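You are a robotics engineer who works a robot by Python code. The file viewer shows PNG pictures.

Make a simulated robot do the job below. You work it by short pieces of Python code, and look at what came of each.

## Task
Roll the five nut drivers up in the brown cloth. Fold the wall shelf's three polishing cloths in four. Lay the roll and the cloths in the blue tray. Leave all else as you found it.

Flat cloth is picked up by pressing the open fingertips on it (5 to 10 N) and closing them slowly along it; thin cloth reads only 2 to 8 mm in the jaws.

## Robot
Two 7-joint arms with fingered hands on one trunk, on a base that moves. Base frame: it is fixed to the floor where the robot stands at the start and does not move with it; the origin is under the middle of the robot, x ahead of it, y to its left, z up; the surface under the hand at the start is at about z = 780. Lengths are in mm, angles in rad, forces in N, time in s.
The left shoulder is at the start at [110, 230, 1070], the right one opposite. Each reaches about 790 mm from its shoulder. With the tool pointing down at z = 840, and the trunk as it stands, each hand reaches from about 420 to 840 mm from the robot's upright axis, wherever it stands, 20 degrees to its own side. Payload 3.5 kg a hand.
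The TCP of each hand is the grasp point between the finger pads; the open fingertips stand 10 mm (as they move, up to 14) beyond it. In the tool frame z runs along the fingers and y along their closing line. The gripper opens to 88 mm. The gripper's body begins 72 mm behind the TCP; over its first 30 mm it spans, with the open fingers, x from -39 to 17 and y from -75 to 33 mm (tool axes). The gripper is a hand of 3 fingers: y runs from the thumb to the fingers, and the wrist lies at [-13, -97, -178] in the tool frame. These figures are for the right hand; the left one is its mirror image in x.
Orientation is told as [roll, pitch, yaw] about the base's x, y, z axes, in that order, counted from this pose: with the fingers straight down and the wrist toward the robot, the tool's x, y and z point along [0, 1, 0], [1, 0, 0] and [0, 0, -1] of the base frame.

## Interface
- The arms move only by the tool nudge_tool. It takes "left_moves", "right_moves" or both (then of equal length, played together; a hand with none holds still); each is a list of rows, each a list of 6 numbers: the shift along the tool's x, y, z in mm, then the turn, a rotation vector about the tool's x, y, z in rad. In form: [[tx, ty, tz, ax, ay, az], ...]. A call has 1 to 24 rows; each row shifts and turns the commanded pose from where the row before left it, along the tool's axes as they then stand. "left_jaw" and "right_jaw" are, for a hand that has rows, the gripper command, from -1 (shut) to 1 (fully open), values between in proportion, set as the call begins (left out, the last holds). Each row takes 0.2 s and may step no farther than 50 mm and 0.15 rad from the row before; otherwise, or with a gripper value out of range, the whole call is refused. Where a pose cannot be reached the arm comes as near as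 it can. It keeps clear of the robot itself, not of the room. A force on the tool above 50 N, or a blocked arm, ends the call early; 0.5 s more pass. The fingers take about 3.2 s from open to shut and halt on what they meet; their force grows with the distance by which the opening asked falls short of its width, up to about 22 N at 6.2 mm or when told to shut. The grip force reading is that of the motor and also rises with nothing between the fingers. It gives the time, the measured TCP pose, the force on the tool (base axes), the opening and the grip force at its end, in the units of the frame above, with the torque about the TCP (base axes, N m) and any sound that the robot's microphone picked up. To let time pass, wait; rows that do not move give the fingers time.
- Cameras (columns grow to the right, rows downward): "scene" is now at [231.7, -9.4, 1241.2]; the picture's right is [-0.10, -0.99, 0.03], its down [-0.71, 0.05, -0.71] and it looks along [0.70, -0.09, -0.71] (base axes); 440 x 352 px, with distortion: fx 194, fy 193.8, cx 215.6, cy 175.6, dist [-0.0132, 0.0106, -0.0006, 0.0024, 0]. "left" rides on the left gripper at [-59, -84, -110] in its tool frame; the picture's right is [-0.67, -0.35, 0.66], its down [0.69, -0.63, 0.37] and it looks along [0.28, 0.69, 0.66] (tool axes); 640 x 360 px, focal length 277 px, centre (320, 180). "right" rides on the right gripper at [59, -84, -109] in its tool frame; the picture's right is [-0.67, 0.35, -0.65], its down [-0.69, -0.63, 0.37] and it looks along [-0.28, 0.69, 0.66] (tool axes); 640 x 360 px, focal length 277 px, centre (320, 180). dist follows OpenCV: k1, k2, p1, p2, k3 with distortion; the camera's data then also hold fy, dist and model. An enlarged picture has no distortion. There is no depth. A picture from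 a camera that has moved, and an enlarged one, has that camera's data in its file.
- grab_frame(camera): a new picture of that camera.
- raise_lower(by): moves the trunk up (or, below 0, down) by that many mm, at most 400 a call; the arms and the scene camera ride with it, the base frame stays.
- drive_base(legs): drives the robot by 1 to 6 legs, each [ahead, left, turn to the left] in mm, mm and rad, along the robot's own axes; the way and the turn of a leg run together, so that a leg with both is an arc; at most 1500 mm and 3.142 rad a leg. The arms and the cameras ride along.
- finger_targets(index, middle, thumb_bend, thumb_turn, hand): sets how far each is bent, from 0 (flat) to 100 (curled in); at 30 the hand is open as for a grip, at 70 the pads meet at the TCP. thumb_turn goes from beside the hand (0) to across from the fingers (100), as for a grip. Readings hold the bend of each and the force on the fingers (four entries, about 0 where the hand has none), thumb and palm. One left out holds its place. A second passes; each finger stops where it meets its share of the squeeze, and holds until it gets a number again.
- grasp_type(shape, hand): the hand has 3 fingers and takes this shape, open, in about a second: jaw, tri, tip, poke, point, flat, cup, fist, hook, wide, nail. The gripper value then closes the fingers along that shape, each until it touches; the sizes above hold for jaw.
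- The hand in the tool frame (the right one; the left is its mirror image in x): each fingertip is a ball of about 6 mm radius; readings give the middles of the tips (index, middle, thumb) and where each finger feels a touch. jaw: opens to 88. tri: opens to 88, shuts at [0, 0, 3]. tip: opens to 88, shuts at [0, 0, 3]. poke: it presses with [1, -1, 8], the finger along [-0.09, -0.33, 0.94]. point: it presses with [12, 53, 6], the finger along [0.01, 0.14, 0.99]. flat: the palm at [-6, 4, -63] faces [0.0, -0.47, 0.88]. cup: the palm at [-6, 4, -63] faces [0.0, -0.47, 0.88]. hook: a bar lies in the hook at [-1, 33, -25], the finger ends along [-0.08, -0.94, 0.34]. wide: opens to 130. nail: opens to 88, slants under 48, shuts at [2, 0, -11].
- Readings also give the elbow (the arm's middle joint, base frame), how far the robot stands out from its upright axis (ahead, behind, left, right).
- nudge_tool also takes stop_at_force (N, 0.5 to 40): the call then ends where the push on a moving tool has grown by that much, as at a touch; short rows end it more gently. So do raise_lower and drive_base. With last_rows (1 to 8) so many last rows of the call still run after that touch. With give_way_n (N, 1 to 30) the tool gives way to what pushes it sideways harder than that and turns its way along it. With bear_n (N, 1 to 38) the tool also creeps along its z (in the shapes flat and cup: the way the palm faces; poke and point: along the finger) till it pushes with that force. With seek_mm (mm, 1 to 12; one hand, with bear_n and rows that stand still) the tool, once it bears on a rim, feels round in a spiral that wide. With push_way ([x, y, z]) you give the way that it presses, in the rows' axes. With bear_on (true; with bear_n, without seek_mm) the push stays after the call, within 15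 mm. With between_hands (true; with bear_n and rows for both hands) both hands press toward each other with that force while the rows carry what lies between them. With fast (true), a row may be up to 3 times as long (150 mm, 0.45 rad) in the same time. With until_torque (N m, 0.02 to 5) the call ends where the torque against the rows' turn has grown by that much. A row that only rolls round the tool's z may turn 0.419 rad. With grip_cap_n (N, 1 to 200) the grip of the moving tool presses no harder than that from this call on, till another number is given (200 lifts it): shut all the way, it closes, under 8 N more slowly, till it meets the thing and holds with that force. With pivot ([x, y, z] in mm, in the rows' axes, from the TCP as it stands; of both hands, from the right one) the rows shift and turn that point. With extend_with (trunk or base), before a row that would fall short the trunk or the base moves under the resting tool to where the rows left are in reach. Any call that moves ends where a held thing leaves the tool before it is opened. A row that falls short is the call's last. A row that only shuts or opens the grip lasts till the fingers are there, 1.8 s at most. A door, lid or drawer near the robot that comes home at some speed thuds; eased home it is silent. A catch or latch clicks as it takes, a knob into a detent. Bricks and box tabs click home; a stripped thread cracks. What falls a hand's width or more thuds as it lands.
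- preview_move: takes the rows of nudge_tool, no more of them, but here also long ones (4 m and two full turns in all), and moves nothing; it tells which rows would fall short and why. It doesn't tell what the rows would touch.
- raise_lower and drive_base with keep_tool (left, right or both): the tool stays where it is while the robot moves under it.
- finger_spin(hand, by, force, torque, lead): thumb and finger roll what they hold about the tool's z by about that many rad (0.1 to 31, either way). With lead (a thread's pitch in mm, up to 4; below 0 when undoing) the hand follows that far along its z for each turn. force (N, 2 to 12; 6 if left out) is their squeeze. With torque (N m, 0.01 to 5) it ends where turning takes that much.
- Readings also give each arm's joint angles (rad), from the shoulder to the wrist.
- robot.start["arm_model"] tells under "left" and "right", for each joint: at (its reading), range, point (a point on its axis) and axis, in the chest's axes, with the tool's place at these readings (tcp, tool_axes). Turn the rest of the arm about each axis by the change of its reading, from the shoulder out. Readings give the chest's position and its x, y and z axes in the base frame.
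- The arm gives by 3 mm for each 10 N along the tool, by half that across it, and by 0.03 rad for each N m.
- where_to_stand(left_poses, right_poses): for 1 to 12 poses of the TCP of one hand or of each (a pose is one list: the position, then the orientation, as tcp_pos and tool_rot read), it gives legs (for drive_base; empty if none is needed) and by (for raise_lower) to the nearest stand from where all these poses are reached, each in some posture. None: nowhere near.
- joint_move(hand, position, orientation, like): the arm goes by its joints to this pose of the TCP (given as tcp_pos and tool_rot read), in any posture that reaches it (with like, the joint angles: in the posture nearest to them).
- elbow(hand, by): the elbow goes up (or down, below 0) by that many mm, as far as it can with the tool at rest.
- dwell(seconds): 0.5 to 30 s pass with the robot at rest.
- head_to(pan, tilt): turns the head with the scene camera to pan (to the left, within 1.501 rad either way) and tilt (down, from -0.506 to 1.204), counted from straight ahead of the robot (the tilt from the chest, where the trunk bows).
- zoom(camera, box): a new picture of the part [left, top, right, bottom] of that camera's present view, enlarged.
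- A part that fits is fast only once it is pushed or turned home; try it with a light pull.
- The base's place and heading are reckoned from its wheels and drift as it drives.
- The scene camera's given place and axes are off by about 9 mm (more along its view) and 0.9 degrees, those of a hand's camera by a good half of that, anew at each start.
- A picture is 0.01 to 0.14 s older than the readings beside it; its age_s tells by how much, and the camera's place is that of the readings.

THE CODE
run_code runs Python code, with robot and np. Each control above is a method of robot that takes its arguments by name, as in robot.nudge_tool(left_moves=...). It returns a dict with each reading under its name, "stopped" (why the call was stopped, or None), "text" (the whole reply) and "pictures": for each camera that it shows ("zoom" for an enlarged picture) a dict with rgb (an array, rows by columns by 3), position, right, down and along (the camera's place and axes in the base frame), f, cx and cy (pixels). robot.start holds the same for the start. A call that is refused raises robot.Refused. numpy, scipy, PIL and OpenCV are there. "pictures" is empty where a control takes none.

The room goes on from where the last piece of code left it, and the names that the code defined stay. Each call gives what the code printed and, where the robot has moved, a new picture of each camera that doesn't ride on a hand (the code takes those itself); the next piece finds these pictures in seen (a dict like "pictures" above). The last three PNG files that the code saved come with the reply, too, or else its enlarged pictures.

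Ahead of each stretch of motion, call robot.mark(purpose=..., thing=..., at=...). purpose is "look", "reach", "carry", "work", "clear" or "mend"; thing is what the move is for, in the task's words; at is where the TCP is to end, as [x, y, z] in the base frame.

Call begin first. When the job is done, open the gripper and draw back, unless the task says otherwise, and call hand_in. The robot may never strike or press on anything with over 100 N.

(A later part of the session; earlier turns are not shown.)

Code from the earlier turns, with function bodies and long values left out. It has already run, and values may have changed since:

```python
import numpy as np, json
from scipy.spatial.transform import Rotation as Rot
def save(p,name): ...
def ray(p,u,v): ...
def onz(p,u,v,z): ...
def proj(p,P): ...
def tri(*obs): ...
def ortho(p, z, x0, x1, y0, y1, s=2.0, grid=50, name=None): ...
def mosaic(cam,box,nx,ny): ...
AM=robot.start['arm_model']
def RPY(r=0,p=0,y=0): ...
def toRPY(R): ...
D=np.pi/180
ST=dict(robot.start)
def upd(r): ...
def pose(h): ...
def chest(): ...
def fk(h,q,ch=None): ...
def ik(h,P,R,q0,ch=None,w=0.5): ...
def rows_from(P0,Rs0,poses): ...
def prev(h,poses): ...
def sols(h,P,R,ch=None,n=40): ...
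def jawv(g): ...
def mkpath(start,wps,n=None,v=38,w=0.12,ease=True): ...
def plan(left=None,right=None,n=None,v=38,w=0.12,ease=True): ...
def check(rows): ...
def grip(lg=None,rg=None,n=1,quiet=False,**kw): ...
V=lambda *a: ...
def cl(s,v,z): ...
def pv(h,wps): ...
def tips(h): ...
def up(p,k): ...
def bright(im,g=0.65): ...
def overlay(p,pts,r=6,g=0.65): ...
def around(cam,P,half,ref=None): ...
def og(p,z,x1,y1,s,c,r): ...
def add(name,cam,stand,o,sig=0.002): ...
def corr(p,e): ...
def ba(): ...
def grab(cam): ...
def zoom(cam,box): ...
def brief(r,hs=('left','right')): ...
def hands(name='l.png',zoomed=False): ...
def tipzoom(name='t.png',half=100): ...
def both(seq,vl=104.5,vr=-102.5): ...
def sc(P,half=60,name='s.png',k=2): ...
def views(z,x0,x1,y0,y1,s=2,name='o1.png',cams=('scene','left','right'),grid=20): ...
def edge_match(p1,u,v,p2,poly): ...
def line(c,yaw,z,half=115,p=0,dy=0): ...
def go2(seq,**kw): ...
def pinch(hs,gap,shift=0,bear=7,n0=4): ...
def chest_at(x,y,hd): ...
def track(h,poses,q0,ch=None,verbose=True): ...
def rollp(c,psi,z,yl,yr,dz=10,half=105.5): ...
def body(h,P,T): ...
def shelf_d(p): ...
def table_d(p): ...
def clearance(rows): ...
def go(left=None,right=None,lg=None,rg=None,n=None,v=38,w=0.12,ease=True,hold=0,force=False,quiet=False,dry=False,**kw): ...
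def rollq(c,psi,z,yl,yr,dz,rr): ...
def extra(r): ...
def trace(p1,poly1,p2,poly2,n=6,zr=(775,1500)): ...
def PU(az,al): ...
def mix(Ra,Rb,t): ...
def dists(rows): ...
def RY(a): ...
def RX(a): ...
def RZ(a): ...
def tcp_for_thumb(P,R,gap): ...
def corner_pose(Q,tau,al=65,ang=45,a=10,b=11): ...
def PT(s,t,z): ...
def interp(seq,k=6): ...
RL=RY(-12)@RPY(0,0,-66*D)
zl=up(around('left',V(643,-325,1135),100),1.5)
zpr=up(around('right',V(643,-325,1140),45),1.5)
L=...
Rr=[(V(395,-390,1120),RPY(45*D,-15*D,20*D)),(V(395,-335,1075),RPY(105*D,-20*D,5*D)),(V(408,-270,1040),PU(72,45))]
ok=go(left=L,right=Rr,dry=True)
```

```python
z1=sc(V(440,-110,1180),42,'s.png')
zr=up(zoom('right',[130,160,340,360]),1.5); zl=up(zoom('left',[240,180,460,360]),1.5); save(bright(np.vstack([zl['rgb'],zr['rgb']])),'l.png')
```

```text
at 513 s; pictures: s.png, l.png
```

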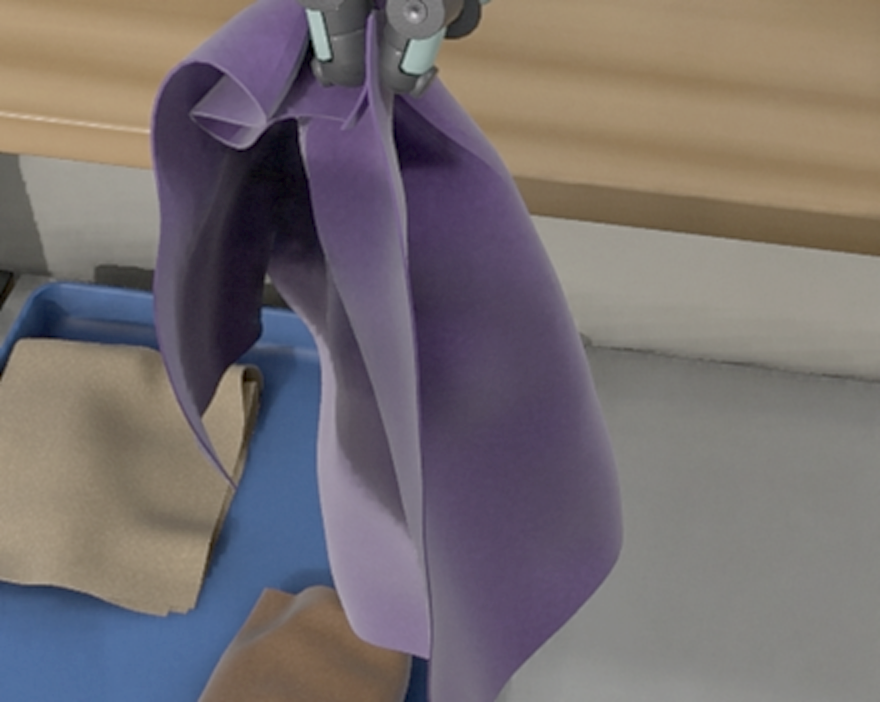

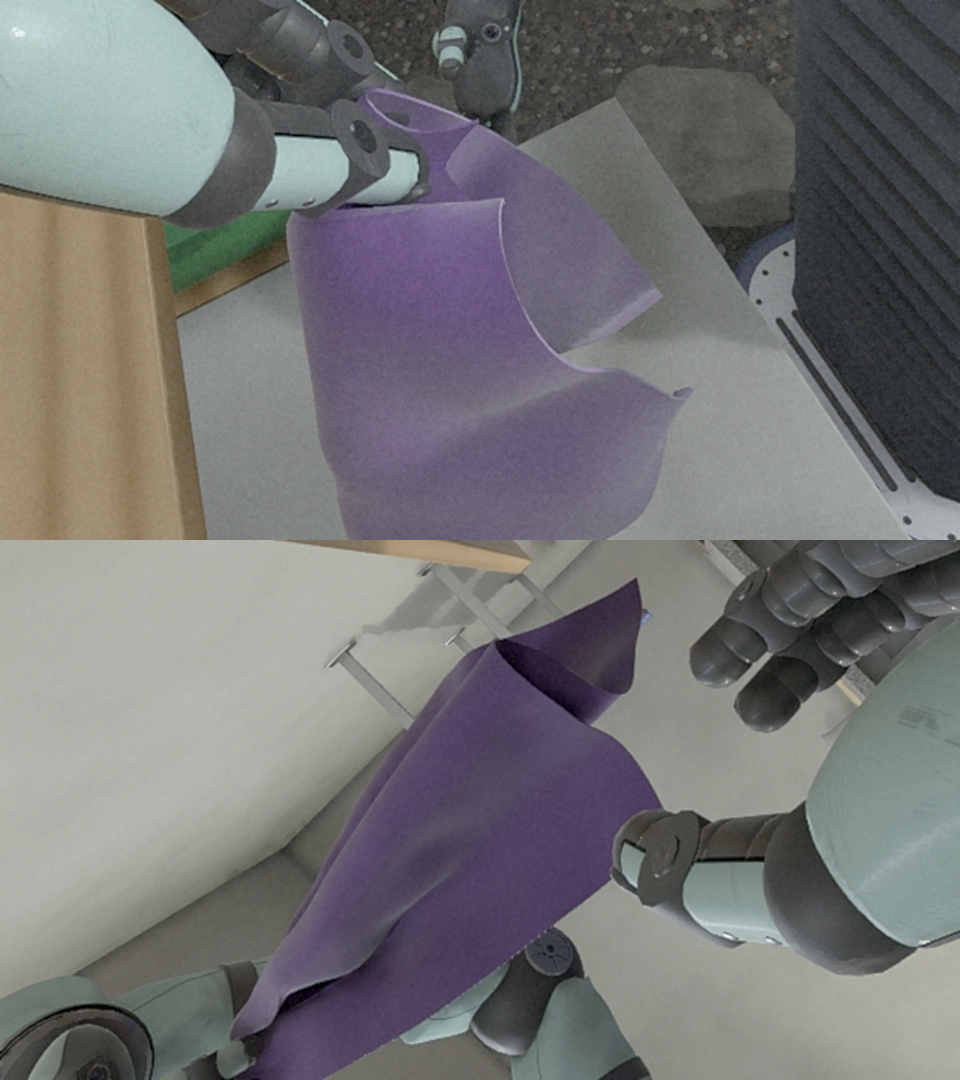

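```python
zs=sc(V(440,-100,1280),16,'s.png'); zr1=up(around('right',V(440,-105,1270),30),1.5); zl1=up(around('left',V(440,-100,1275),70),1.5); save(bright(np.vstack([zl1['rgb'],zr1['rgb']])),'l.png')
```

```text
at 513 s; pictures: s.png, l.png
```

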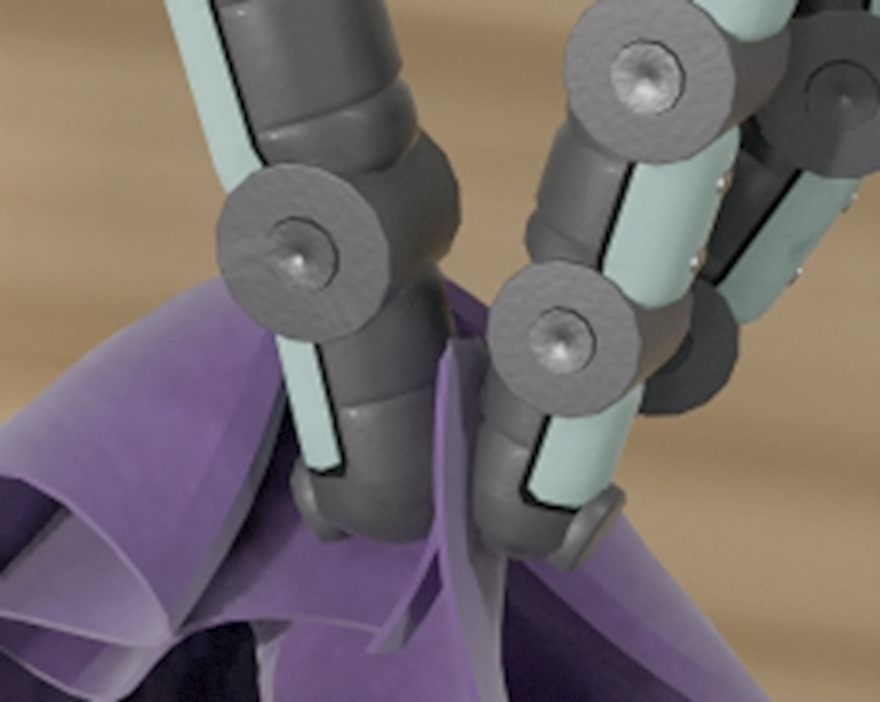

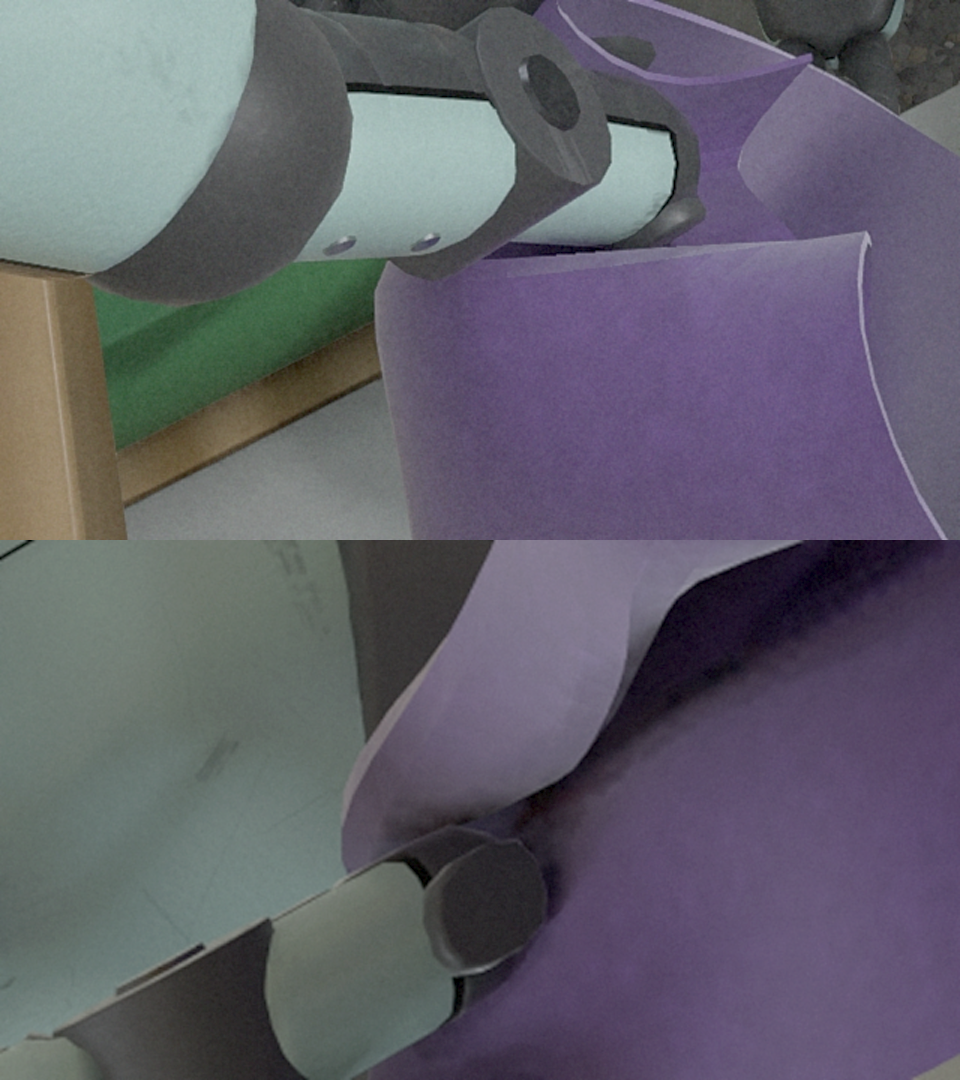

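```python
zs=sc(V(410,-135,1110),26,'s.png')
zr=up(zoom('right',[200,170,340,320]),1.5); zl=up(zoom('left',[300,190,440,320]),1.5); save(bright(np.vstack([zl['rgb'],zr['rgb']])),'l.png')
```

```text
at 513 s; pictures: s.png, l.png
```

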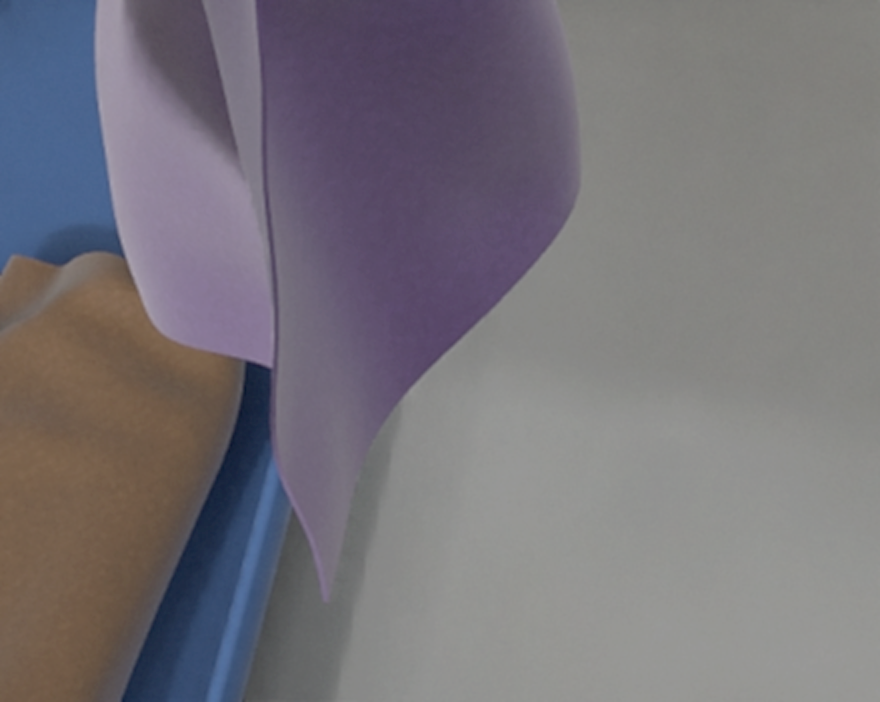

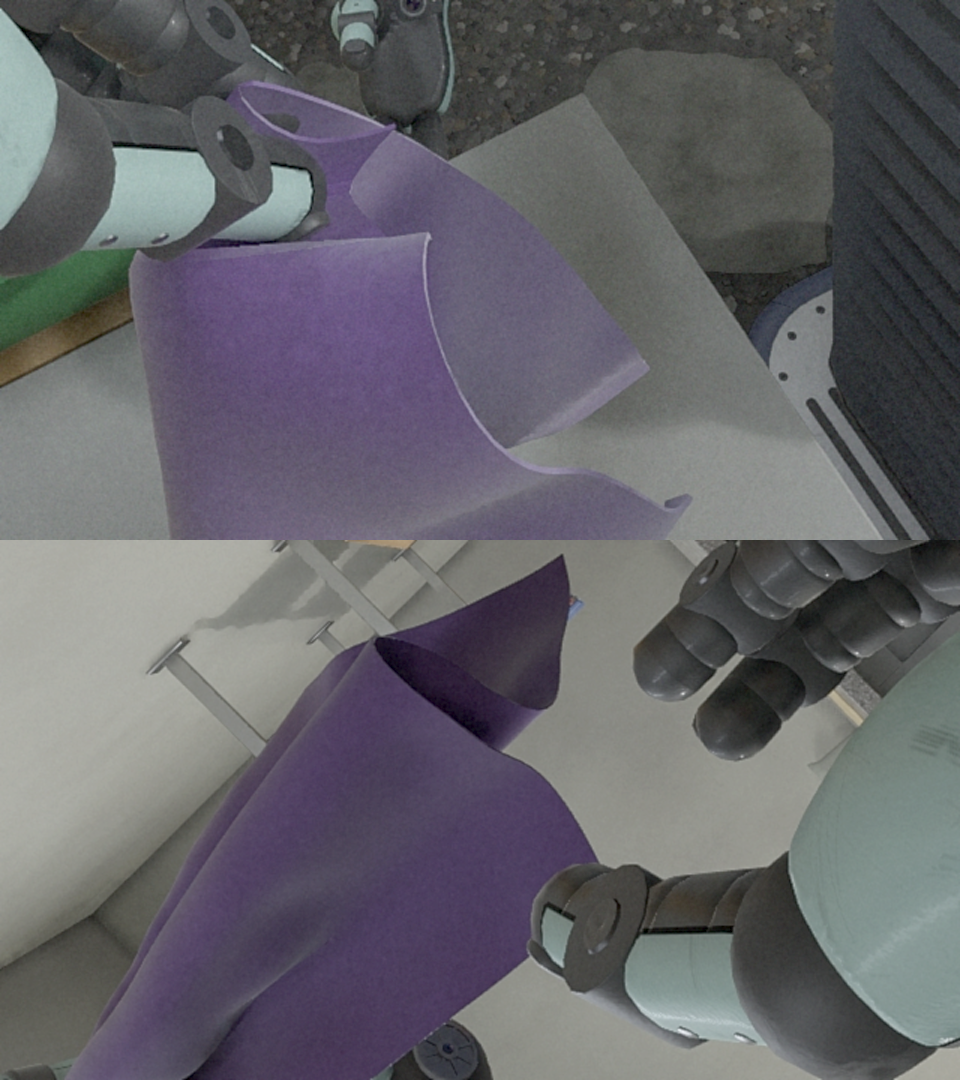

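```python
Q,e=tri((zs,328,602),(zl,649,368)); print(Q,e,np.linalg.norm(Q-pose('left')[0]), proj(zr,Q))
trace(zs,[(330,600),(345,530),(365,455),(410,390),(500,300),(578,200)],zr,[(625,365),(598,322),(565,265),(530,225),(490,205),(420,150),(375,97)],9)
trace(zs,[(326,600),(310,540),(280,475),(274,400),(272,250)],zl,[(649,368),(600,305),(520,215),(440,160),(395,132)],6)
trace(zs,[(330,600),(345,530),(365,455)],zl,[(649,368),(600,400),(550,432),(508,446)],4)
```

```text
[ 380.12 -120.83 1091.79] [0.2, 0.2] 199.90802456799264 [611.67 359.09]
[330. 600.] [ 381.8 -120.6 1089.2] 0.1
[343. 541.] [ 392.8 -120.5 1086.7] 0.0
[358. 483.] [ 404.5 -120.8 1083.6] 0.1
[383. 429.] [ 415.1 -123.  1081.8] 0.0
[419. 381.] [ 424.9 -127.3 1081. ] 0.2
[462. 338.] [ 432.2 -133.2 1082.3] 0.3
[504. 295.] [ 441.  -139.1 1082.7] 0.3
[541. 248.] [ 450.6 -144.1 1082.9] 0.2
[578. 200.] [ 460.6 -149.2 1082.6] 0.2
[326. 600.] [ 380.1 -120.6 1092.3] 0.5
[306. 531.] [ 381.9 -117.6 1106.8] 0.2
[279. 465.] [ 383.3 -114.2 1121. ] 0.1
[274. 394.] [ 385.1 -113.8 1135.7] 0.1
[273. 322.] [ 386.9 -114.  1150.1] 0.1
[272. 250.] [ 388.8 -114.3 1164.1] 0.1
[330. 600.] [ 380.2 -120.9 1091.9] 0.0
[340. 551.] [ 388.9 -121.  1090.4] 0.0
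[352. 503.] [ 398.2 -121.2 1088.2] 0.0
[365. 455.] [ 407.9 -121.5 1085.9] 0.0
at 513 s; pictures: none, as the robot has not moved
```

```python
def air(m,tau,al,ang):
    m=np.array(m,float); tau=np.array(tau,float); u=V(0,0,1); d=np.cos(ang*D)*tau+np.sin(ang*D)*u
    z=np.cos(al*D)*m+np.sin(al*D)*d; y=np.sin(al*D)*m-np.cos(al*D)*d
    return Rot.from_matrix(np.c_[np.cross(y,z),y,z]).as_matrix(),d
Rg,d=air((0,-1,0),(1,0,0),115,25)
G=V(393,-118.5,1103); T=G-3*Rg[:,2]
Rr=[(V(370,-215,1055),mix(pose('right')[1],Rg,0.55)),(T-48*d+V(0,-8,0),Rg),(T-25*d,Rg),(T,Rg)]
ok=go(right=Rr,v=24,dry=True)
rows,n=plan(None,Rr,None,24); p,Tm=pose('right'); q=np.array(ST['right_joint angles'])
for x in rows['right']:
    p=p+Tm@np.array(x[:3]); Tm=Tm@Rot.from_rotvec(x[3:]).as_matrix(); q,e=ik('right',p,Tm,q,w=1.0)
    print(p.round(0),q.round(2),round(e,1))
```

```text
PREVIEW: right hand would fall short: row 17 (row 17: the arm would meet the robot's body; short by 9.0 mm and 0.087 rad; another posture of the arm reaches the last pose; with extend_with the robot looks for a place from which the rows are in reach)
right fingertips at the last pose, as now bent (base frame): [[398.0, -136.0, 1111.0], [404.0, -136.0, 1098.0], [384.0, -100.0, 1099.0]] clearance (shelf,table,wall) {'right': (132, 154, 348)} rows 24
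[ 407. -269. 1041.] [ 0.08  0.43 -0.49  1.59  2.52 -0.96  1.52] 0.0
[ 404. -266. 1041.] [ 0.05  0.42 -0.49  1.66  2.42 -0.86  1.48] 0.0
[ 400. -263. 1042.] [ 0.    0.42 -0.49  1.73  2.29 -0.74  1.44] 0.0
[ 396. -259. 1043.] [-0.04  0.41 -0.51  1.8   2.16 -0.61  1.4 ] 0.0
[ 393. -255. 1044.] [-0.07  0.41 -0.53  1.86  2.   -0.49  1.38] 0.0
[ 389. -250. 1045.] [-0.1   0.4  -0.56  1.91  1.82 -0.36  1.39] 0.0
[ 386. -245. 1047.] [-0.16  0.34 -0.55  1.94  1.54 -0.31  1.49] 0.0
[ 382. -239. 1048.] [-0.24  0.22 -0.51  1.97  1.33 -0.33  1.51] 0.0
[ 379. -233. 1050.] [-0.31  0.12 -0.5   1.99  1.19 -0.32  1.46] 0.0
[ 376. -227. 1052.] [-0.37  0.04 -0.51  1.99  1.07 -0.27  1.38] 0.0
[ 373. -221. 1053.] [-0.41 -0.02 -0.53  1.99  0.98 -0.19  1.28] 0.0
[ 370. -214. 1055.] [-0.45 -0.06 -0.57  1.97  0.88 -0.07  1.18] 0.0
[ 367. -207. 1057.] [-0.47 -0.1  -0.61  1.94  0.78  0.05  1.08] 0.0
[ 363. -198. 1059.] [-0.49 -0.13 -0.66  1.9   0.68  0.19  0.99] 0.0
[ 360. -189. 1061.] [-0.5  -0.17 -0.7   1.85  0.57  0.34  0.9 ] 0.0
[ 357. -178. 1063.] [-0.51 -0.21 -0.73  1.78  0.46  0.48  0.82] 0.0
[ 354. -167. 1066.] [-0.51 -0.26 -0.75  1.71  0.35  0.63  0.73] 0.0
[ 351. -157. 1069.] [-0.51 -0.3  -0.77  1.63  0.25  0.78  0.64] 0.0
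[ 349. -146. 1073.] [-0.49 -0.35 -0.77  1.54  0.15  0.93  0.54] 0.0
[ 348. -137. 1077.] [-0.44 -0.38 -0.79  1.45  0.1   1.1   0.4 ] 0.0
[ 347. -128. 1081.] [-0.35 -0.38 -0.82  1.36  0.11  1.28  0.21] 0.0
[ 366. -120. 1090.] [-0.24 -0.38 -0.84  1.33  0.22  1.29  0.12] 0.0
[ 382. -120. 1098.] [-0.18 -0.38 -0.83  1.32  0.29  1.28  0.09] 0.0
[ 391. -120. 1102.] [-0.15 -0.38 -0.82  1.32  0.32  1.27  0.07] 0.0
at 513 s; pictures: scene
```

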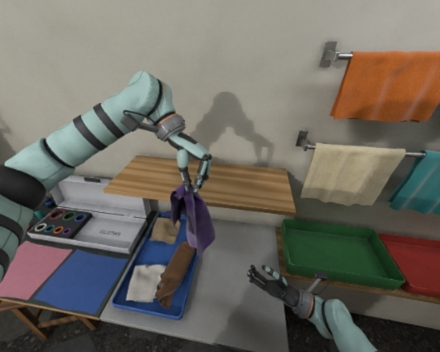

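```python
robot.mark(purpose="reach",thing="purple polishing cloth, second corner",at=[436,-150,1103])
Rg,d=air((0.906,-0.423,0),(0.423,0.906,0),95,30)
L=[(V(440,-110,1285),RZ(65)@RY(30)@RPY(0,0,-90*D))]
Rr=[(V(412,-212,1068),Rg)]
ok=go(left=L,right=Rr,dry=True)
if ok:
    r=go(left=L,right=Rr,hold=3)
    z1=sc(V(440,-120,1150),52,'s.png'); l,rr=hands()
```

```text
PREVIEW: right hand would fall short: row 14 (row 14: the arm would meet the robot's body; short by 4.0 mm and 0.105 rad; another posture of the arm reaches the last pose; with extend_with the robot looks for a place from which the rows are in reach)
left fingertips at the last pose, as now bent (base frame): [[440.0, -116.0, 1284.0], [441.0, -103.0, 1277.0], [431.0, -109.0, 1282.0]]
right fingertips at the last pose, as now bent (base frame): [[430.0, -219.0, 1075.0], [433.0, -212.0, 1063.0], [393.0, -203.0, 1068.0]] clearance (shelf,table,wall) {'left': (216, 495, 242), 'right': (131, 128, 345)} rows 16
at 513 s; pictures: scene
```

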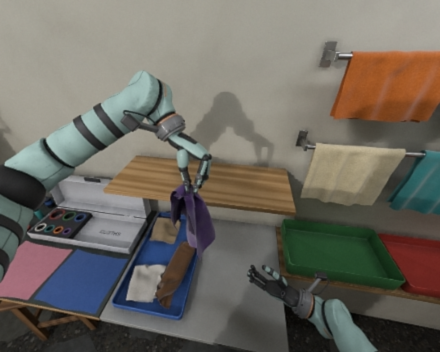

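```python
def variant(rot,al,ang,xl=450,yl=-110,dry=True):
    m=RZ(rot)@V(0,-1,0); tau=RZ(rot)@V(1,0,0); Rg,d=air(m,tau,al,ang)
    Gp=V(xl,yl,1285)+RZ(rot)@(V(393,-118.5,1103)-V(429.5,-105.6,1285))
    L=[(V(xl,yl,1285),RZ(rot)@RY(30)@RPY(0,0,-90*D))]
    return L,[(Gp-62*d,Rg)],[(Gp-62*d,Rg),(Gp,Rg)],Rg,d
for v in [(75,80,30),(80,75,30),(80,85,25),(70,70,35),(90,80,30)]:
    L,R1,R2,Rg,d=variant(*v)
    rows,n=plan(L,R1); ok1,t=check(rows); rows,n=plan(L,R2); ok2,t2=check(rows)
    print(v,ok1,ok2,t.split('\n')[0][:130],'|',t2.split('\n')[0][:130])
```

```text
(75, 80, 30) False False right hand would fall short: row 13 (row 13: the arm would meet the robot's body; short by 5.0 mm and 0.087 rad; another posture o | right hand would fall short: row 13, 16, 17 (row 13: the arm would meet the robot's body; short by 11.0 mm and 0.122 rad; another 
(80, 75, 30) True False every row is in reach | right hand would fall short: row 13, 17 (row 13: the arm would meet the robot's body; short by 9.0 mm and 0.105 rad; another postu
(80, 85, 25) True True every row is in reach | every row is in reach
(70, 70, 35) False False right hand would fall short: row 11, 13, 14, 15 (row 11: the arm would meet the robot's body; short by 4.0 mm and 0.087 rad; anoth | right hand would fall short: row 13, 14, 15, 16, 17, 18 (row 13: the arm would meet the robot's body; short by 6.0 mm and 0.07 rad
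(90, 80, 30) True True every row is in reach | every row is in reach
at 513 s; pictures: scene
```

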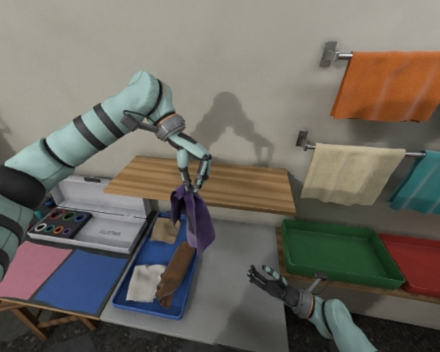

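```python
L,R1,R2,Rg,d=variant(88,82,27)
r=go(left=L,right=R1,hold=3)
z1=sc(V(450,-120,1150),52,'s.png'); l,rr=hands()
```

```text
>> left_mean force: [-0.89, -0.37, 3.26]
right_mean force: [-1.92, -3.01, 2.74]
t=517.4 stopped=None
 l p=[449.5, -109.3, 1284.7] rpy=[-30.3   0.3  -2.1] F=[-0.7, -0.6, 3.3] gap=0.0 gf=21.9 ff=[0.0, 0.0, 0.0, 0.1, 0.1, 0.1] q=[ 1.31  1.29 -0.87  2.26  1.69 -1.35  1.95] el=[266.0, 261.0, 1377.0]
 r p=[459.6, -201.6, 1074.4] rpy=[116.6   3.9  -8.7] F=[-1.9, -2.3, 3.2] gap=28.8 gf=0.2 ff=[0.0, 0.1, 0.1, 0.0, 0.0, 0.1] q=[ 0.01 -0.08 -0.29  1.53  2.32 -0.65 -0.08] el=[57.0, -409.0, 1023.0]
at 518 s; pictures: scene, s.png, l.png
```

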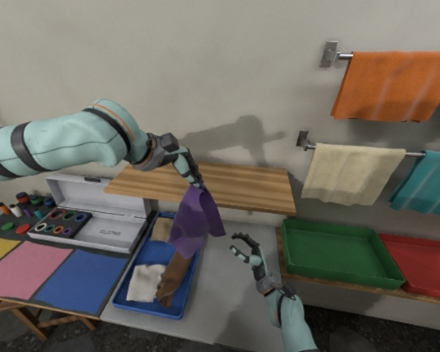

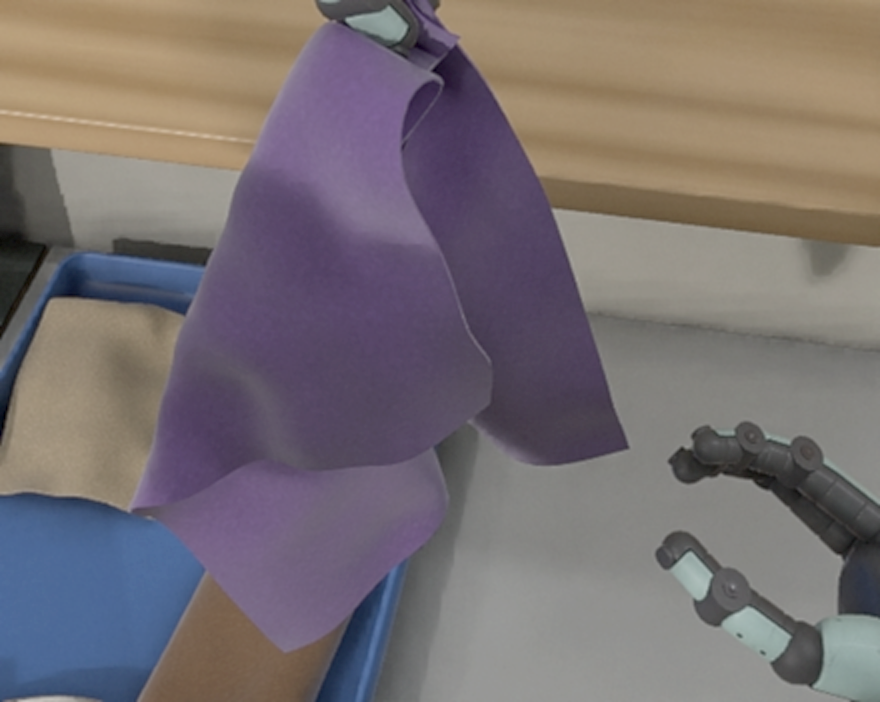

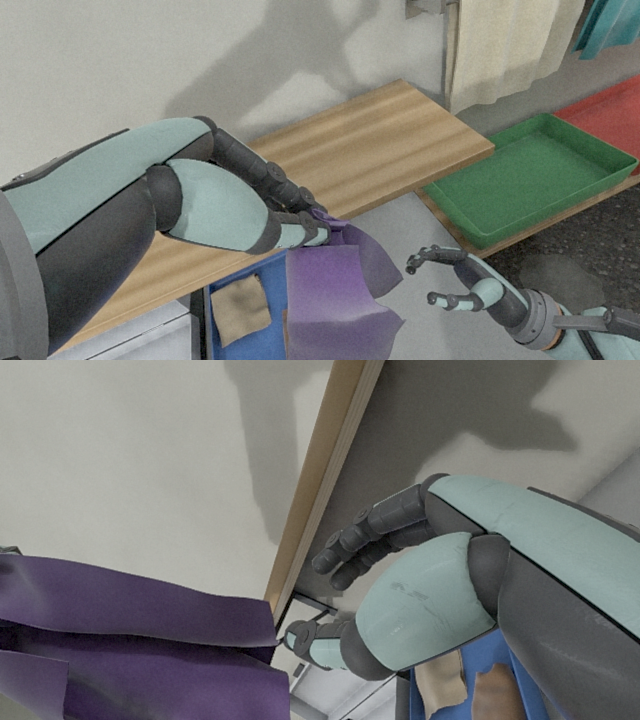

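```python
zs=sc(V(465,-150,1100),22,'s.png'); zr=up(zoom('right',[170,190,370,310]),1.5); save(bright(zr['rgb']),'r.png')
```

```text
at 518 s; pictures: s.png, r.png
```

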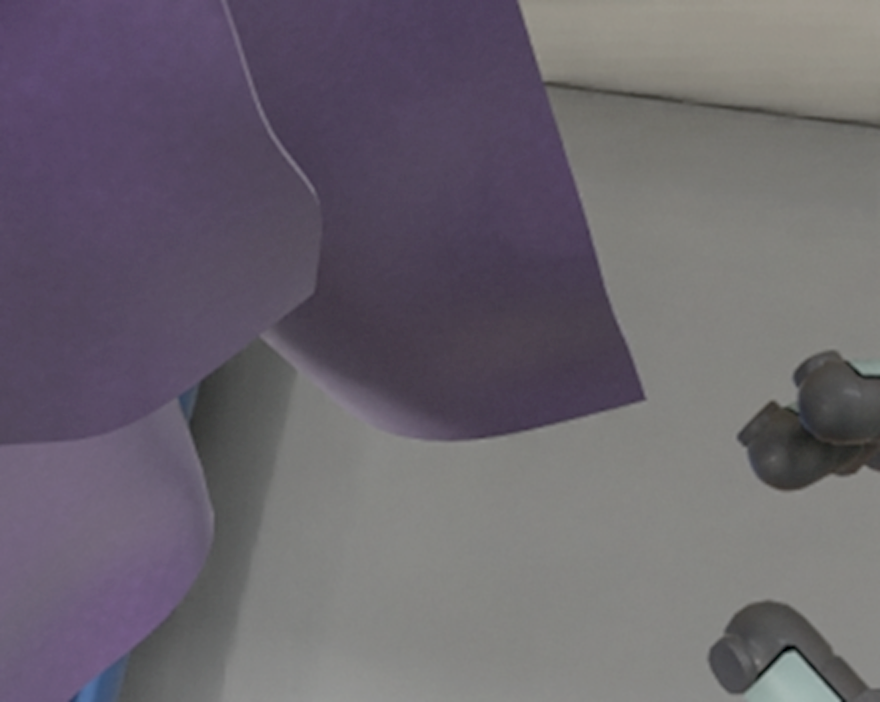

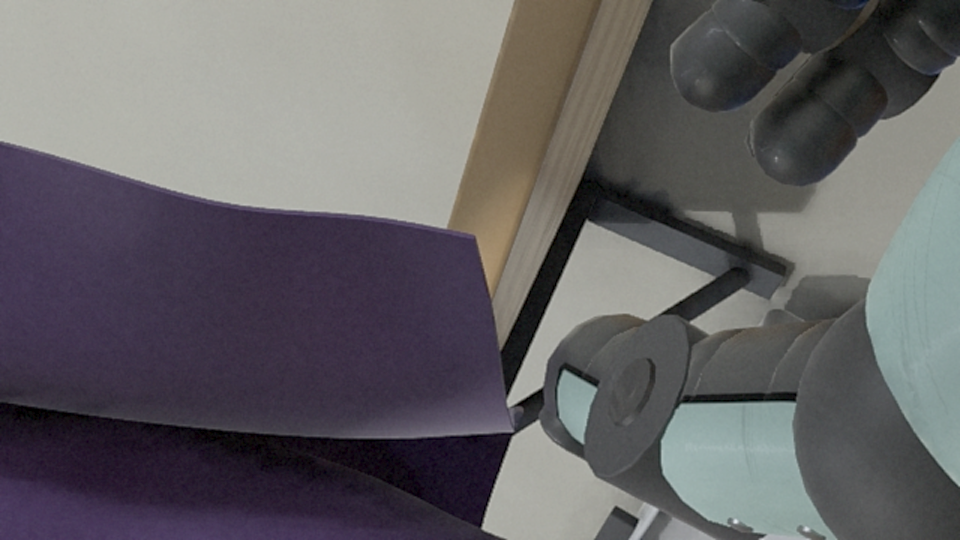

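```python
Q,e=tri((zs,646,399),(zr,476,237)); print(Q,e)
trace(zs,[(646,399),(560,423),(470,439),(400,433)],zr,[(476,237),(492,300),(503,370),(512,432)],5)
trace(zs,[(646,399),(605,285),(565,150),(520,0)],zr,[(476,237),(360,215),(230,205),(100,170),(0,141)],5)
```

```text
[ 462.84 -178.7  1097.89] [0.4, 0.4]
[646. 399.] [ 462.7 -178.5 1097.6] 0.1
[586. 416.] [ 462.  -170.3 1093.5] 0.0
[524. 429.] [ 461.4 -161.9 1090.2] 0.1
[463. 438.] [ 461.2 -153.3 1087. ] 0.1
[400. 433.] [ 462.7 -144.3 1084.8] 0.1
[646. 399.] [ 462.8 -178.7 1097.9] 0.7
[611. 301.] [ 459.7 -173.  1121.6] 0.0
[580. 201.] [ 457.6 -168.4 1143.8] 0.0
[550. 100.] [ 459.4 -163.4 1159.9] 1.2
[520.   0.] [ 467.  -156.5 1166.1] 7.6
at 518 s; pictures: none, as the robot has not moved
```

```python
G=Q+11.5*V(-0.07,0.91,-0.41)+15*V(-0.12,0.22,0.97); Rg=pose('right')[1]; T=G-3*Rg[:,2]; print(G,T)
robot.mark(purpose="reach",thing="purple polishing cloth, second corner",at=[round(x) for x in T])
r=go(right=[(T-20*d+V(0,0,2),Rg),(T,Rg)],v=14,quiet=True)
zs=sc(V(465,-165,1100),16,'s.png')
r=grip(rg=0,n=1); print(ST['right_fingertips'])
zr=up(around('right',pose('right')[0],70),1.5); save(bright(zr['rgb']),'r.png')
```

```text
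[ 460.23 -164.93 1107.72] [ 459.73 -167.57 1106.38]
>> left_mean force: [-0.89, -0.27, 2.99]
right_mean force: [-0.15, -2.34, 2.4]
t=521.9 stopped=None
 l p=[449.9, -109.5, 1284.9] rpy=[-30.3   0.3  -2.1] F=[-1.0, -0.3, 2.9] gap=0.0 gf=21.9 ff=[0.0, 0.1, 0.0, 0.1, 0.1, 0.1] q=[ 1.31  1.29 -0.87  2.26  1.69 -1.35  1.95] el=[266.0, 260.0, 1377.0]
 r p=[459.4, -168.2, 1106.6] rpy=[116.7   3.5  -8.7] F=[-0.1, -2.3, 2.4] gap=0.0 gf=22.5 ff=[0.0, 0.0, 0.0, 0.0, 0.1, 0.1] q=[ 0.07 -0.03 -0.45  1.61  2.4  -0.41 -0.21] el=[71.0, -422.0, 1023.0]
[[5.0, 2.2, 3.4], [-7.1, 2.2, 4.6], [0.6, -7.7, 4.4]]
at 522 s; pictures: scene, s.png, r.png
```

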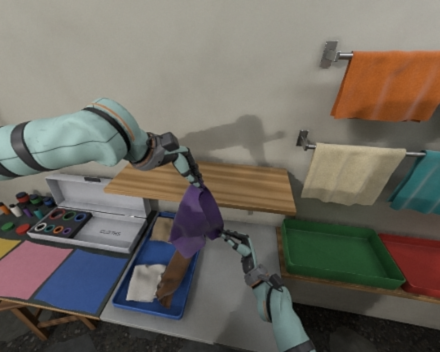

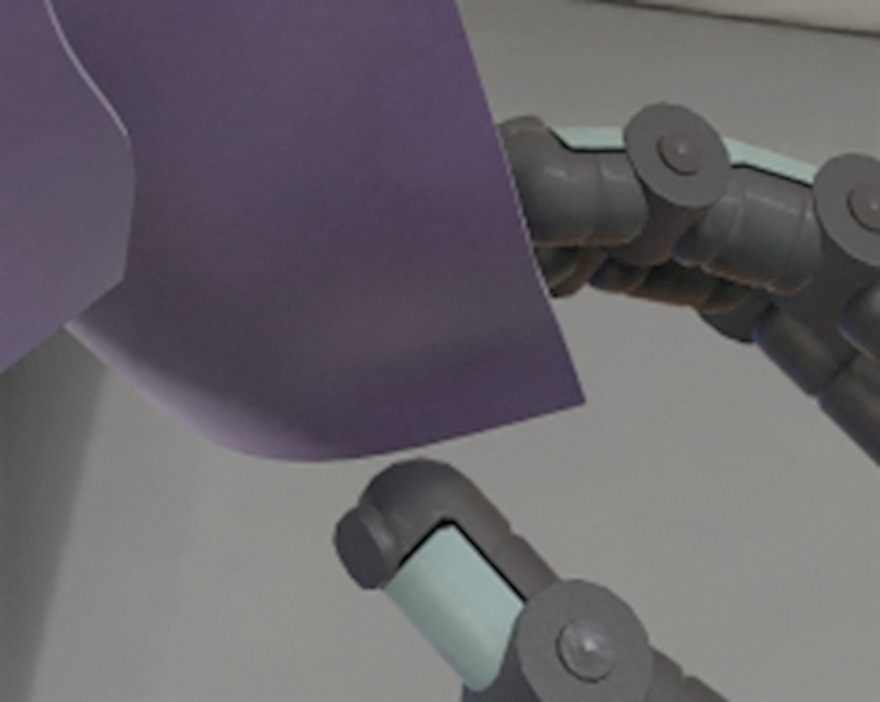

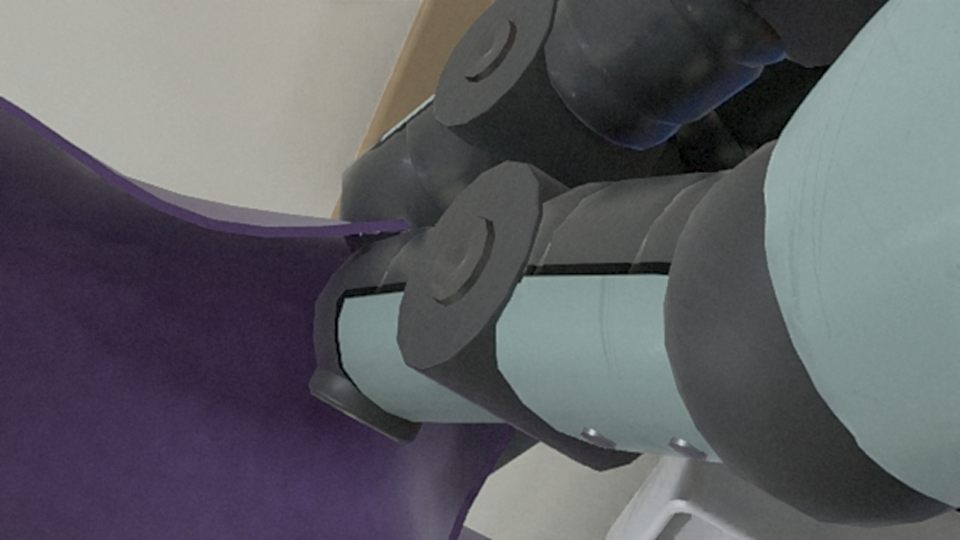

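```python
robot.mark(purpose="work",thing="purple polishing cloth, spread out",at=[370,-222,1080])
Rl0=pose('left')[1]; Rl1=RY(28)@RPY(0,0,-90*D)
L=[(V(432,-112,1240),mix(Rl0,Rl1,0.35)),(V(402,-122,1160),mix(Rl0,Rl1,0.72)),(V(368,-132,1080),Rl1)]
Rr=[(V(440,-232,1105),RPY(95*D,0,-3*D)),(V(405,-288,1095),RPY(65*D,0,0)),(V(371,-312,1082),RPY(35*D,0,0))]
ok=go(left=L,right=Rr,dry=True); print(dists(plan(L,Rr)[0]))
if ok:
    r=go(left=L,right=Rr,hold=2)
    z1=sc(V(370,-225,980),70,'s.png'); l,rr=hands(); a,b=tipzoom()
```

```text
PREVIEW: every row is in reach clearance (shelf,table,wall) {'left': (95, 330, 286), 'right': (69, 189, 304)} rows 15
[188. 188. 189. 190. 190. 192. 192. 192. 190. 187. 185. 183. 182. 180. 180.]
>> left_mean force: [0.09, -0.95, 0.24]
right_mean force: [1.29, -1.2, -0.64]
t=526.9 stopped=None
 l p=[368.5, -133.1, 1080.0] rpy=[-28.    0.2 -89.8] F=[0.2, -0.6, 0.6] gap=0.0 gf=22.1 ff=[0.0, 0.0, 0.1, 0.0, 0.0, 0.0] q=[ 0.88  0.83 -0.89  1.8   2.35 -1.56  0.05] el=[295.0, 198.0, 1214.0]
 r p=[370.7, -311.7, 1081.9] rpy=[35.1  0.2 -0.2] F=[1.3, -2.9, -1.0] gap=0.0 gf=21.9 ff=[0.0, 0.0, 0.0, 0.0, 0.1, 0.0] q=[ 1.71  1.12 -2.19  2.44  2.87  0.87 -0.61] el=[261.0, -637.0, 1414.0]
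at 527 s; pictures: scene, s.png, l.png, t.png
```

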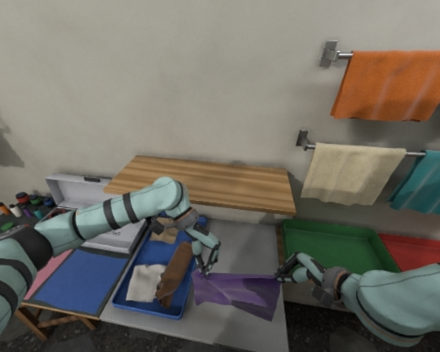

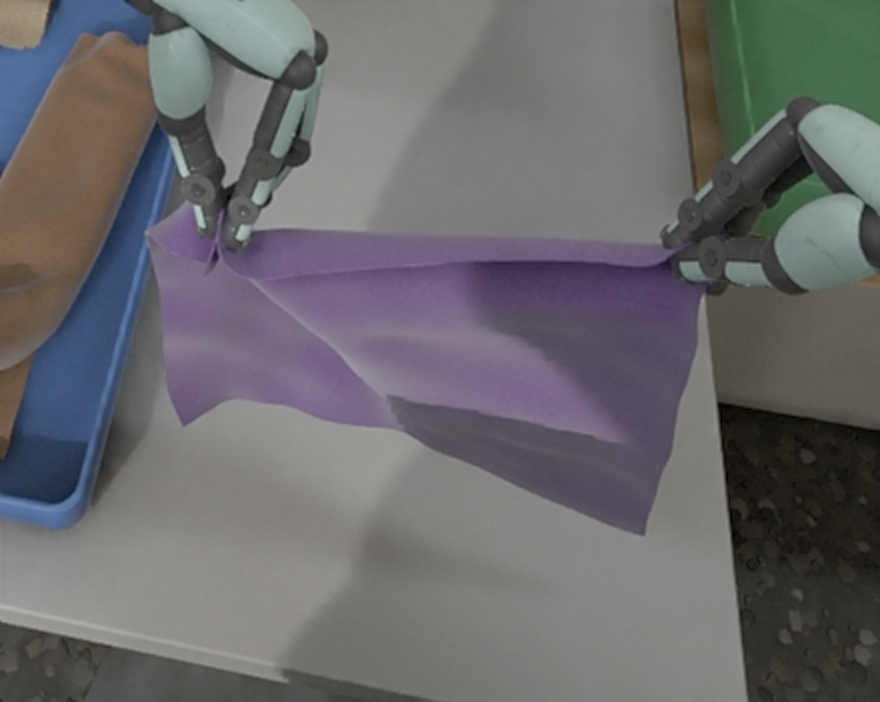

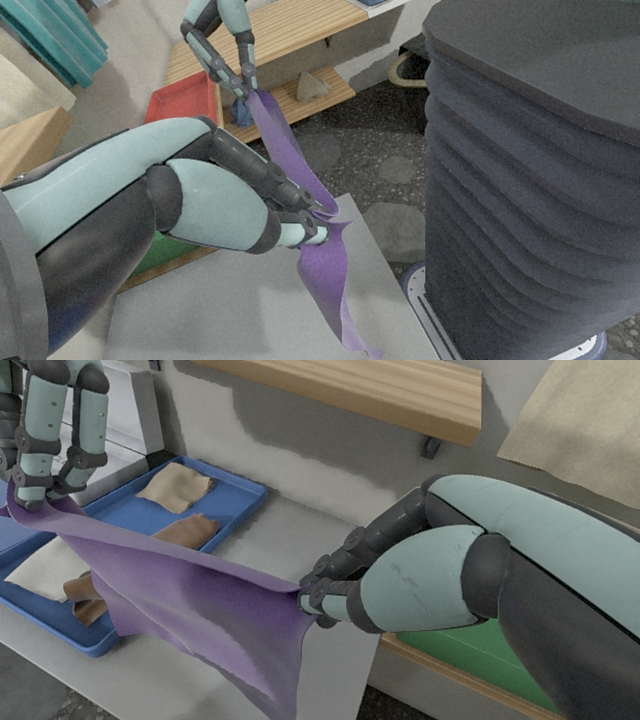

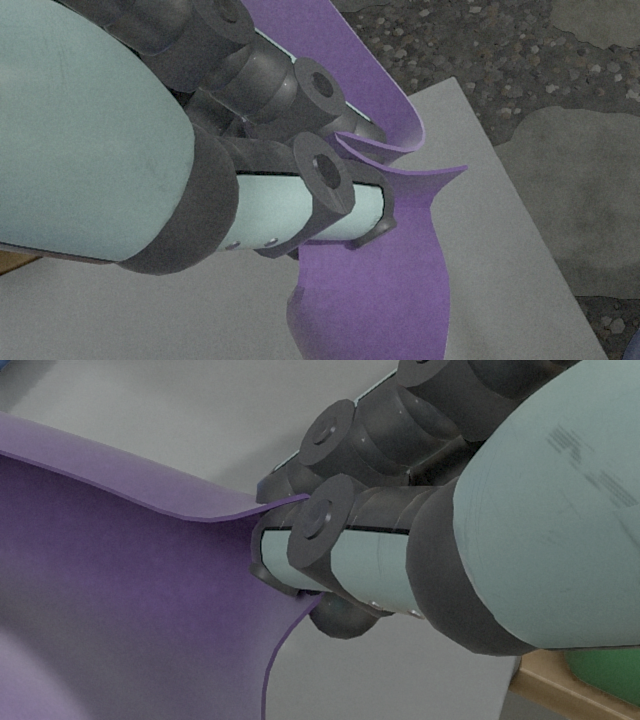

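```python
import inspect
print(brief(ST))
s=grab('scene'); 
z=zoom('scene',[60,20,400,352]); save(bright(z['rgb']),'s.png')
hands('l.png')
yl=-134; yr=yl-184
Lp=[(V(338,yl,1035),RY(16)@RPY(0,0,-90*D)),(V(355,yl,998),RY(10)@RPY(0,0,-90*D)),(V(440,yl,932),RY(-8)@RPY(0,0,-90*D)),(V(535,yl,878),RY(-25)@RPY(0,0,-90*D))]
Rp=[(V(342,yr,1040),RPY(42*D,2*D,0)),(V(360,yr,1004),RPY(42*D,3*D,0)),(V(446,yr,938),RPY(42*D,5*D,0)),(V(542,yr,884),RPY(42*D,6*D,0))]
print(go(left=Lp,right=Rp,v=22,dry=True))
rows,n=plan(Lp,Rp,None,22); print(dists(rows))
```

```text
t=526.9 stopped=None
 l p=[368.5, -133.1, 1080.0] rpy=[-28.    0.2 -89.8] F=[0.2, -0.6, 0.6] gap=0.0 gf=22.1 ff=[0.0, 0.0, 0.1, 0.0, 0.0, 0.0] q=[ 0.88  0.83 -0.89  1.8   2.35 -1.56  0.05] el=[295.0, 198.0, 1214.0]
 r p=[370.7, -311.7, 1081.9] rpy=[35.1  0.2 -0.2] F=[1.3, -2.9, -1.0] gap=0.0 gf=21.9 ff=[0.0, 0.0, 0.0, 0.0, 0.1, 0.0] q=[ 1.71  1.12 -2.19  2.44  2.87  0.87 -0.61] el=[261.0, -637.0, 1414.0]
PREVIEW: every row is in reach clearance (shelf,table,wall) {'left': (55, 137, 252), 'right': (79, 121, 197)} rows 17
True
[180. 182. 184. 184. 184. 184. 184. 184. 184. 184. 184. 184. 184. 184. 184. 184. 184.]
at 527 s; pictures: scene, s.png, l.png
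```

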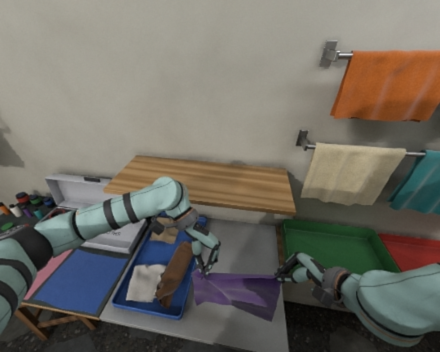

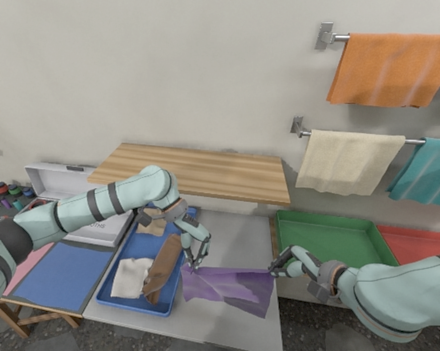

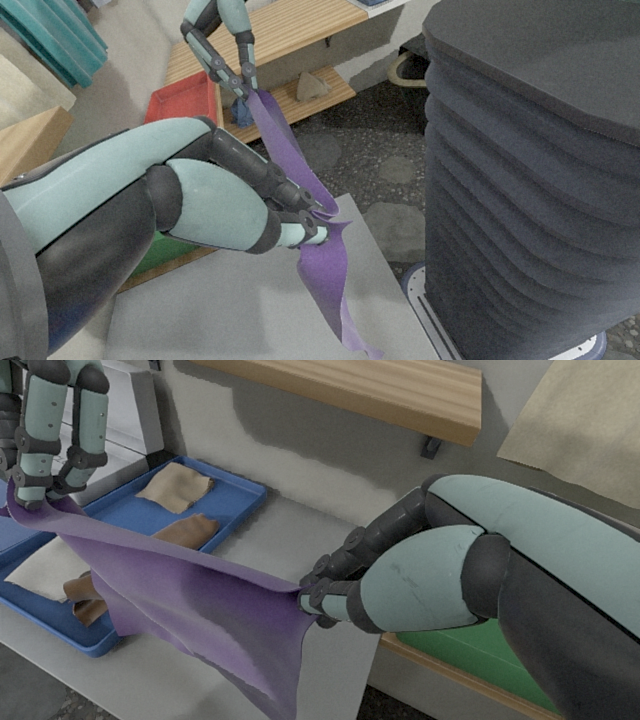

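```python
q0=np.array(ST['right_joint angles'])
ps=interp([pose('right')]+Rp,5) if len(inspect.signature(interp).parameters)>1 else interp([pose('right')]+Rp)
q,w=track('right',ps,q0)
Rp2=[(V(460,yr,878),RPY(36*D,-10*D,0)),(V(415,yr,844),RPY(32*D,-22*D,0)),(V(388,yr,802),RPY(31*D,-28*D,0))]
ps=interp([Rp[-1]]+Rp2,5)
q2,w=track('right',ps,q)
print(np.array(AM['right']['range']).round(2))
try: print(go(left=Lp+[(V(455,yl,872),RY(-18)@RPY(0,0,-90*D)),(V(415,yl,840),RY(-8)@RPY(0,0,-90*D)),(V(388,yl,797),RPY(0,0,-90*D))],right=Rp+Rp2,v=35,dry=True))
except Exception as e: print(e)
```

```text
right err 0.0 q [ 1.03  0.66 -1.7   1.18  2.59 -0.02 -0.1 ] margin 0.28 elbow [ 284. -574. 1206.]
right err 0.0 q [ 0.6   0.64 -1.79  1.43  1.69  1.07 -0.57] margin 0.78 elbow [ 188. -593. 1110.]
[[-1.15  2.97]
 [-0.4   2.57]
 [-2.57  2.57]
 [ 0.03  2.51]
 [-2.86  2.86]
 [-2.86  2.86]
 [-3.    3.  ]]
PREVIEW: every row is in reach clearance (shelf,table,wall) {'left': (48, 62, 253), 'right': (79, 31, 197)} rows 17
True
at 527 s; pictures: scene
```

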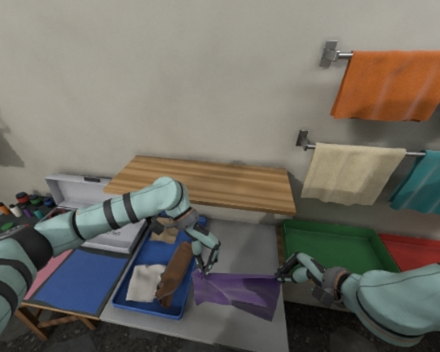

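```python
robot.mark(purpose='work',thing='purple polishing cloth',at=[535,yl,878])
r=go(left=Lp,right=Rp,v=22)
views(784,310,590,-390,-70,s=3,cams=('scene',))
z1=sc(V(420,-225,800),55,'s.png')
hands('l.png')
```

```text
t=531.7 stopped=None
 l p=[536.3, -132.6, 878.0] rpy=[ 25.    0.2 -90.3] F=[-2.0, -3.4, 3.3] gap=0.0 gf=22.2 ff=[0.0, 0.0, 0.0, 0.0, 0.1, 0.1] q=[ 0.58  0.5  -0.79  1.32  1.33 -0.86 -0.95] el=[247.0, 135.0, 1107.0]
 r p=[542.3, -318.1, 884.1] rpy=[42.1  5.9  0.2] F=[1.0, 1.0, 0.3] gap=0.0 gf=22.4 ff=[0.1, 0.0, 0.0, 0.0, 0.0, 0.0] q=[ 1.03  0.68 -1.69  1.2   2.41 -0.01  0.06] el=[283.0, -577.0, 1208.0]
at 532 s; pictures: scene, o1.png, s.png, l.png
```

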